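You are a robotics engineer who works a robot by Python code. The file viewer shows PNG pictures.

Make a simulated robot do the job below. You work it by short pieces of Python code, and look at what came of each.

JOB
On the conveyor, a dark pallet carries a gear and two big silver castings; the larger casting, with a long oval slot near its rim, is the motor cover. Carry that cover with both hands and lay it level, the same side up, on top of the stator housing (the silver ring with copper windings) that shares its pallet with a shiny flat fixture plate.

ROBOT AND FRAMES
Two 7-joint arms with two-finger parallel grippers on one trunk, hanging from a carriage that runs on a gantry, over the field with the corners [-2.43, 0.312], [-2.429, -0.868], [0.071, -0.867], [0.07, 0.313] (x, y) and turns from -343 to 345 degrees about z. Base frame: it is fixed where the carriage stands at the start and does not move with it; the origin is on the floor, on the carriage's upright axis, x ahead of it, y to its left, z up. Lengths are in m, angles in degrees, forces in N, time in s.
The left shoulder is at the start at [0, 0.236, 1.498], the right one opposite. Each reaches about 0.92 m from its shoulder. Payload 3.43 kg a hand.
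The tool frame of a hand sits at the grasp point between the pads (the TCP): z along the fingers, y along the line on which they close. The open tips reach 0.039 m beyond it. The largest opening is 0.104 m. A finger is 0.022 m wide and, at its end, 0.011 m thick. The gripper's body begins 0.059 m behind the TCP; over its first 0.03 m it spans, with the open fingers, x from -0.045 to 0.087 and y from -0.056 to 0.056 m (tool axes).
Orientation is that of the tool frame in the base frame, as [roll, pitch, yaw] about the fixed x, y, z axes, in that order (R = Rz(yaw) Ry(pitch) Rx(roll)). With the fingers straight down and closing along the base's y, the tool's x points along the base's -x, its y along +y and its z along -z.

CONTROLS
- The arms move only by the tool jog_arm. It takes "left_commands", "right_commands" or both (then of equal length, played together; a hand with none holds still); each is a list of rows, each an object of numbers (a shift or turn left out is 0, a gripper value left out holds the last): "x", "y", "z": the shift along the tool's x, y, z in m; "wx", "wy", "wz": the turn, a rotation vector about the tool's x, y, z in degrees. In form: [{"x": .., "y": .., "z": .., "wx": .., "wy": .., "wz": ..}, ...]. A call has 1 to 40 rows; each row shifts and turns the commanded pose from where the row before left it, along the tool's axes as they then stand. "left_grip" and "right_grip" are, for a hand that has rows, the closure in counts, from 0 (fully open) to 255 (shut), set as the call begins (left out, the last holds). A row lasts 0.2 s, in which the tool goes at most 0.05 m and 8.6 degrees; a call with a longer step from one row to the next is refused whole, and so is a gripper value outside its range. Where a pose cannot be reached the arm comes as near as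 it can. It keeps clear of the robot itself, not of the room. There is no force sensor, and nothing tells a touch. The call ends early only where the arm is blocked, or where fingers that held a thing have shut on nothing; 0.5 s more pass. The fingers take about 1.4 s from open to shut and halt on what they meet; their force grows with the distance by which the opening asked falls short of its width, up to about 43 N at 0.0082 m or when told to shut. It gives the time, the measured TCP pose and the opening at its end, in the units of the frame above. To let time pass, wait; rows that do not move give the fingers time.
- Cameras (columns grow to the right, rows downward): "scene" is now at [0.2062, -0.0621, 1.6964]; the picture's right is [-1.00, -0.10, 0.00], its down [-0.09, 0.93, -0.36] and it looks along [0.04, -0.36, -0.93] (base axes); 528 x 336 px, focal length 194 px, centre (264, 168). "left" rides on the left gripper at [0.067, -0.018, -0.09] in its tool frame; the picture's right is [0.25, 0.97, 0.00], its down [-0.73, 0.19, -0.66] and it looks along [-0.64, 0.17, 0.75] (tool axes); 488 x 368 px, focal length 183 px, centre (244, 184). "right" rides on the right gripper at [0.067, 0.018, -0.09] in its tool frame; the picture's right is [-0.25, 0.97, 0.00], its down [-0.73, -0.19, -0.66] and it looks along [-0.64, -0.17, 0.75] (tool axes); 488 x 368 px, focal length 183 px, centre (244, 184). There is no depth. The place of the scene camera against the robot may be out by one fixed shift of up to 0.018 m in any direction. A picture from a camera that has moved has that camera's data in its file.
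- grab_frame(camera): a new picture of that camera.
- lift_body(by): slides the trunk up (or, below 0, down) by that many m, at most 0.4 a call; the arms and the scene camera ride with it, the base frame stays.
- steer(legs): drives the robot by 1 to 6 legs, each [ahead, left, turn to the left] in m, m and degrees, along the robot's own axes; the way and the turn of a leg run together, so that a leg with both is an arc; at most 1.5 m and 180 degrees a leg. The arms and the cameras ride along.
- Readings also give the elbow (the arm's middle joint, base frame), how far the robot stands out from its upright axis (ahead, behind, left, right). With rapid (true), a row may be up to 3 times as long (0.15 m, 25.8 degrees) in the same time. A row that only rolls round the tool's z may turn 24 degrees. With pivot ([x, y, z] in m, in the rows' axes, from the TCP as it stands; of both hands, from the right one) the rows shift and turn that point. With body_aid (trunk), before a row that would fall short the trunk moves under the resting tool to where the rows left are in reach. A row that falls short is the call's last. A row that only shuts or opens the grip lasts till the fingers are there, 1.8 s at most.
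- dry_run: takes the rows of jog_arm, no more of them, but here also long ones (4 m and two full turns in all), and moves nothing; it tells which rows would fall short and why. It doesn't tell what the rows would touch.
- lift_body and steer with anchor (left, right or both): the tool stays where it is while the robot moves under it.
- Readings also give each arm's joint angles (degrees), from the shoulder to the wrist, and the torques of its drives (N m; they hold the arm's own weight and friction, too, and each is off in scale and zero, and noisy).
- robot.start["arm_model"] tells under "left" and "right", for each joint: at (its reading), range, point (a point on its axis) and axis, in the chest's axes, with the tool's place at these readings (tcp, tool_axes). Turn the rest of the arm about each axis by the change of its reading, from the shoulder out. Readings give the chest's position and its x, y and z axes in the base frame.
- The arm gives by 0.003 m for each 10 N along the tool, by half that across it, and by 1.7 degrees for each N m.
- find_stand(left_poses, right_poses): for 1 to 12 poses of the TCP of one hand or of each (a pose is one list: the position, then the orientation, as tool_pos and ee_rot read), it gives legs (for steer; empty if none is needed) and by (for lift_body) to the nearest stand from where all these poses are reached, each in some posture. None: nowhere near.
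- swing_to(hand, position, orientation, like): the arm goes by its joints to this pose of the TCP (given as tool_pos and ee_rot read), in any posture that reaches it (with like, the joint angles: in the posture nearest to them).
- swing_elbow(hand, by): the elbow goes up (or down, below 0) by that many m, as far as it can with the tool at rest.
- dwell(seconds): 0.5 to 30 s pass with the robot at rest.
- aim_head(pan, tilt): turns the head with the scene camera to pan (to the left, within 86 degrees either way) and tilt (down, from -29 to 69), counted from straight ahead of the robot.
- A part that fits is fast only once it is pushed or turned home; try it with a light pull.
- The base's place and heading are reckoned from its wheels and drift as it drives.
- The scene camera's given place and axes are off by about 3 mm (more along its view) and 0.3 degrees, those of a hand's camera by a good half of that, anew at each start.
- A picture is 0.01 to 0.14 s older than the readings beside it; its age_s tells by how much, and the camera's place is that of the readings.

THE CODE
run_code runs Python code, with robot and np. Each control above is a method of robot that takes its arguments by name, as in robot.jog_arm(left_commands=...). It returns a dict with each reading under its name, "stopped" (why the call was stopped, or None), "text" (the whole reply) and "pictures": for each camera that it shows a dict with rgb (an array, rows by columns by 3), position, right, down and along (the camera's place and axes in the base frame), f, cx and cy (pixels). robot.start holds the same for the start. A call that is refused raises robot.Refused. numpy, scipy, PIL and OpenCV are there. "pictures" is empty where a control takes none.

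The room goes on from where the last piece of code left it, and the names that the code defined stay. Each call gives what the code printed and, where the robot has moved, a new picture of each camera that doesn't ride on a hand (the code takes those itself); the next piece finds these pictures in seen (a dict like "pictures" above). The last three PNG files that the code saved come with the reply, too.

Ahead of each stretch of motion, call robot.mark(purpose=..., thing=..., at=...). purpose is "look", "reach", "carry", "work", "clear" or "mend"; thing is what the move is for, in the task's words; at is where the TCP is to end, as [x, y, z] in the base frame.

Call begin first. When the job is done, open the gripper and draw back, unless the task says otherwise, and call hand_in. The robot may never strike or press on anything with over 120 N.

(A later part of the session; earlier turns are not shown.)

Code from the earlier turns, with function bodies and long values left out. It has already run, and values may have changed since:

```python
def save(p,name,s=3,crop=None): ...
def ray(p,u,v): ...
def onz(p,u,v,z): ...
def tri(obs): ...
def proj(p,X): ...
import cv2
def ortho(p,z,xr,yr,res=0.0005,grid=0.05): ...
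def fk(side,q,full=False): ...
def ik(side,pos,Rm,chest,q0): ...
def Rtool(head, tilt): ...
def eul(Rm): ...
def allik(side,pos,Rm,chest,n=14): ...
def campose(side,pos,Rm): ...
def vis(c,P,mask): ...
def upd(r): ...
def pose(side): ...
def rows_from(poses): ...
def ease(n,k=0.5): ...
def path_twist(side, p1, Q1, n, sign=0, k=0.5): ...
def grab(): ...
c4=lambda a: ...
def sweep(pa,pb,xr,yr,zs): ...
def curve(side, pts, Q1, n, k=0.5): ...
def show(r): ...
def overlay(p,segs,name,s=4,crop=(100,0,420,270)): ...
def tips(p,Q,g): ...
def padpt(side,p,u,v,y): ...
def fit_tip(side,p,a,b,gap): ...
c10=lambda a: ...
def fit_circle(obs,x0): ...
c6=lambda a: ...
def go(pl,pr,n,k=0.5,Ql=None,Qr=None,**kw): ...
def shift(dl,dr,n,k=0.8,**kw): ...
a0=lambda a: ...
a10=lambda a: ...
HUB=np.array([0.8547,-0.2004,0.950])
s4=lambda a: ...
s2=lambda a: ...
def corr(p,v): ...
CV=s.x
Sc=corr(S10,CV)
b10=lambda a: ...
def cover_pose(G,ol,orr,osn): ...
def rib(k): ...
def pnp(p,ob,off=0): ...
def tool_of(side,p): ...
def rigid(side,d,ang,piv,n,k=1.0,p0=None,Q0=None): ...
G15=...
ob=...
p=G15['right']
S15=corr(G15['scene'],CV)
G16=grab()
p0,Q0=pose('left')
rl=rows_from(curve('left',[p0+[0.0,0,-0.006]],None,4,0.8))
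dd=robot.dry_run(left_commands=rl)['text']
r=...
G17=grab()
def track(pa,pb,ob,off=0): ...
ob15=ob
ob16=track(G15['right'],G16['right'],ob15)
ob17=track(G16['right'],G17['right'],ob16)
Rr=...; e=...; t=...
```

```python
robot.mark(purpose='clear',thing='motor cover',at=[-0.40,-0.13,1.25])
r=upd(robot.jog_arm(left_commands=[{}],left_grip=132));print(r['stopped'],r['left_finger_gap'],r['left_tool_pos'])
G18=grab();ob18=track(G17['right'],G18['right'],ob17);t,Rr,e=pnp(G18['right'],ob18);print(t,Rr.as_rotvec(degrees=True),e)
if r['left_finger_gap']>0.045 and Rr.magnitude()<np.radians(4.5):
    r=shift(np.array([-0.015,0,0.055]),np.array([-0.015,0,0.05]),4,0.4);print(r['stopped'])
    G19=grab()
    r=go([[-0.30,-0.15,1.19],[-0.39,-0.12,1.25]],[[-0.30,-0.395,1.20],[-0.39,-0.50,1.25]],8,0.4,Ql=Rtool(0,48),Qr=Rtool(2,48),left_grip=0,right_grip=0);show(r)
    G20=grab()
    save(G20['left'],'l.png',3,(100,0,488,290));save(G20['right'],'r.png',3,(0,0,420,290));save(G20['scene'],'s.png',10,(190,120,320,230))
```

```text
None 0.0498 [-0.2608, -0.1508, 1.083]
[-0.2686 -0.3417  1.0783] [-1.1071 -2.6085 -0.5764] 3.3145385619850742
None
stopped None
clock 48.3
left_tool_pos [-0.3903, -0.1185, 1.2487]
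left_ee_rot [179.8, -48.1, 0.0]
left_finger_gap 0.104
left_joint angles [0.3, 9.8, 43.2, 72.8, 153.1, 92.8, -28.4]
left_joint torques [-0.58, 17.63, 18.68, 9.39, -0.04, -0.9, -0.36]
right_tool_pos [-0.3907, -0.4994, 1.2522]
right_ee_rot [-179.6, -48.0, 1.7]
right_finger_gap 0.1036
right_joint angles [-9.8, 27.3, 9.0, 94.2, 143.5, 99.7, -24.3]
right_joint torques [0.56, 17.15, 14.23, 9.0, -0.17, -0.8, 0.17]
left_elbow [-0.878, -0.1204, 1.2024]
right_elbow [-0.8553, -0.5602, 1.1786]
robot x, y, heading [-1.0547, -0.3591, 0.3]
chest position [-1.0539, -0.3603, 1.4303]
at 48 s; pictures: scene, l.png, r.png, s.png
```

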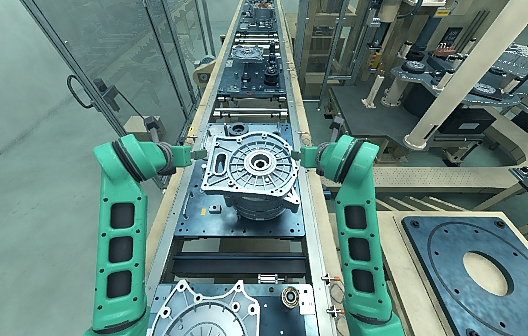

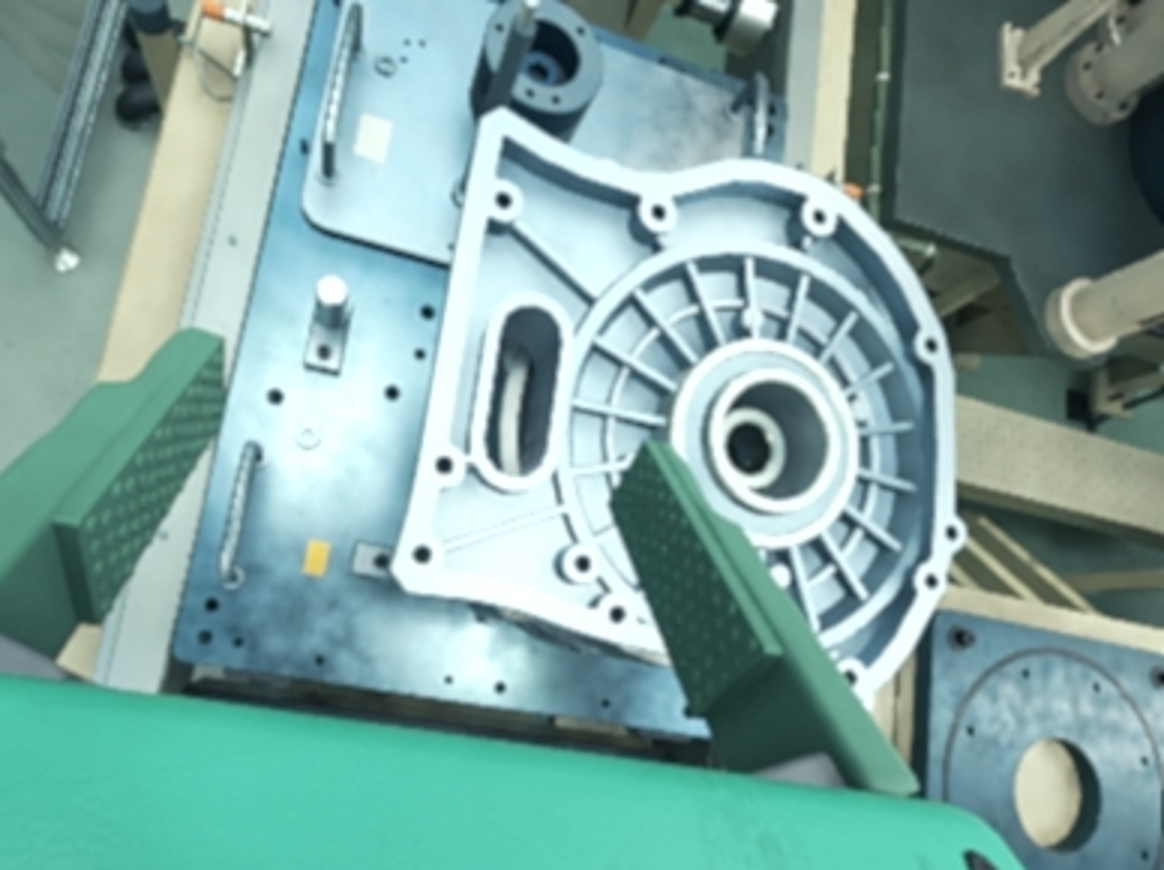

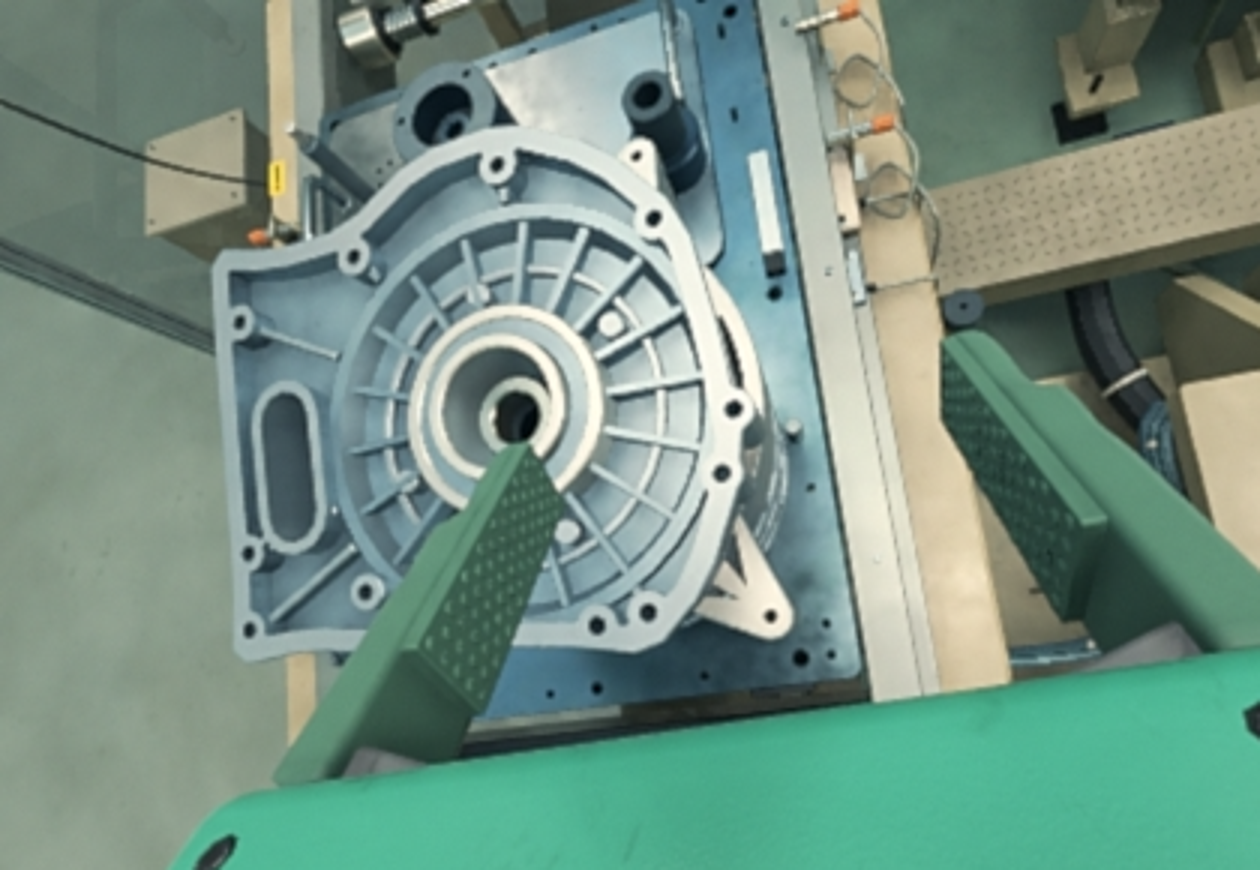

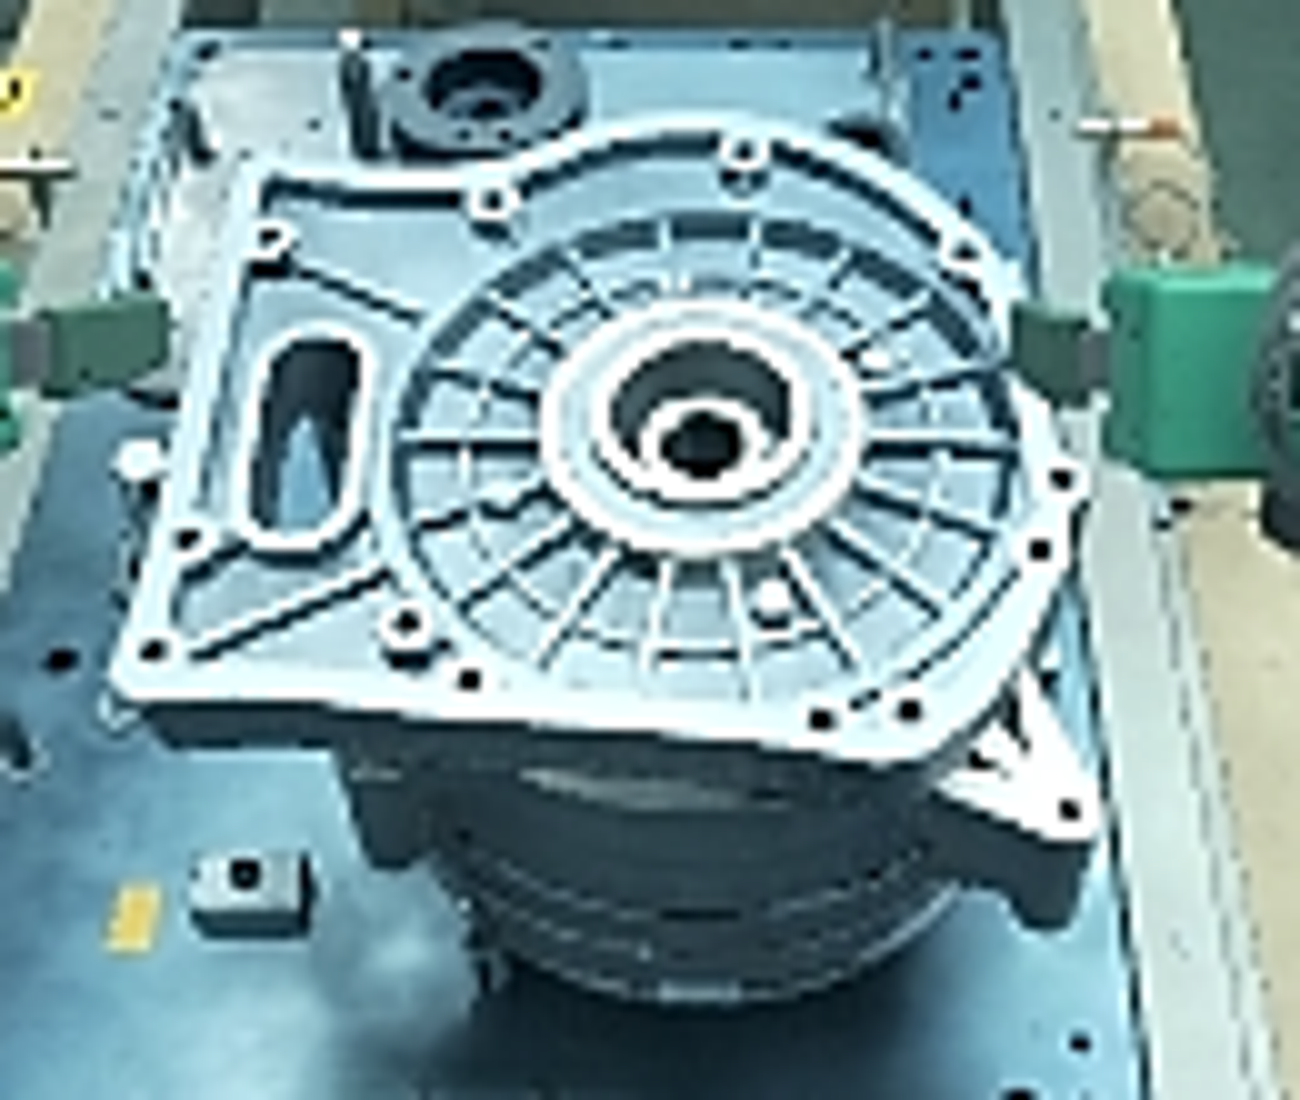

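```python
OL=dict(l1=(503,201),l3=(659,211),far=(819,216),fr=(931,344),rb=(952,532),r2=(931,581),l2=(444,465),nl=(422,554))
OR=dict(l1=(240,323),l3=(353,257),far=(497,164),fr=(653,217),rb=(734,408),r2=(721,472),l2=(248,553),nl=(249,629))
P=np.array([tri([(G20['left'],100+OL[k][0]/3,OL[k][1]/3),(G20['right'],OR[k][0]/3,OR[k][1]/3)])[0] for k in OL]);print(P)
c=np.linalg.lstsq(np.c_[P[:,:2],np.ones(len(P))],P[:,2],rcond=None)[0];print(np.degrees(c[:2]),np.degrees(np.hypot(*c[:2])))
print(cover_pose(G20,OL,OR,{}))
print('ears',onz(G20['right'],770/3,616/3,1.027),onz(G20['right'],636/3,156/3,1.027),onz(Sc,*b10((840,128)),1.027))
save(G20['scene'],'a.png',14,(220,30,300,100))
```

```text
[[-0.1652 -0.1552  1.0803]
 [-0.1442 -0.2497  1.0843]
 [-0.114  -0.358   1.0872]
 [-0.1762 -0.4509  1.0861]
 [-0.2957 -0.4809  1.0813]
 [-0.3293 -0.4688  1.0795]
 [-0.3224 -0.1486  1.0725]
 [-0.3723 -0.1453  1.0702]]
[ 2.7956 -1.2405] 3.0584442809939496
(array([-0.2672, -0.3431,  1.0802]), array([-1.4308, -2.5407, -0.6635]), np.float64(1.5006670481747193))
ears [-0.4091 -0.4774  1.027 ] [-0.0785 -0.4298  1.027 ] [-0.0779 -0.4286  1.027 ]
at 48 s; pictures: a.png
```

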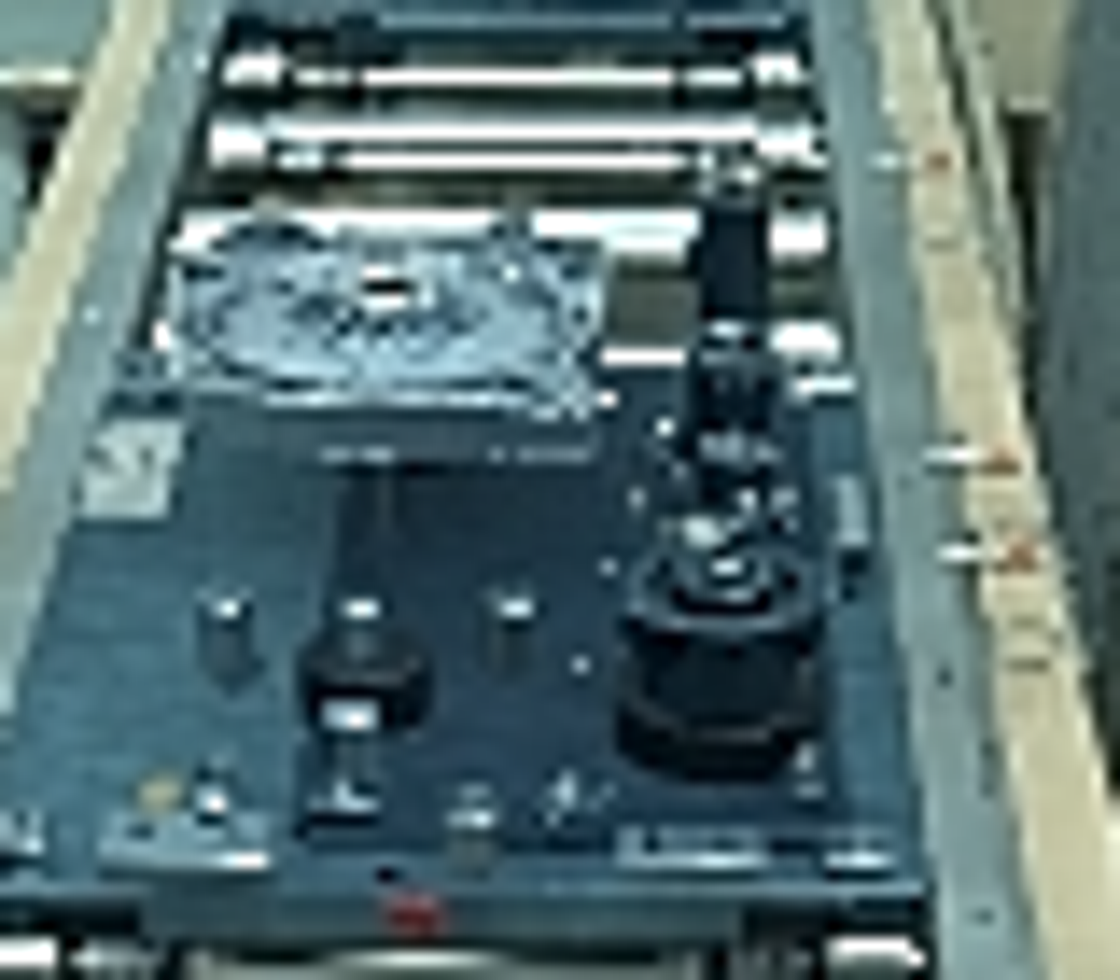

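Request:
hand_in()

```text
Handed in.
```

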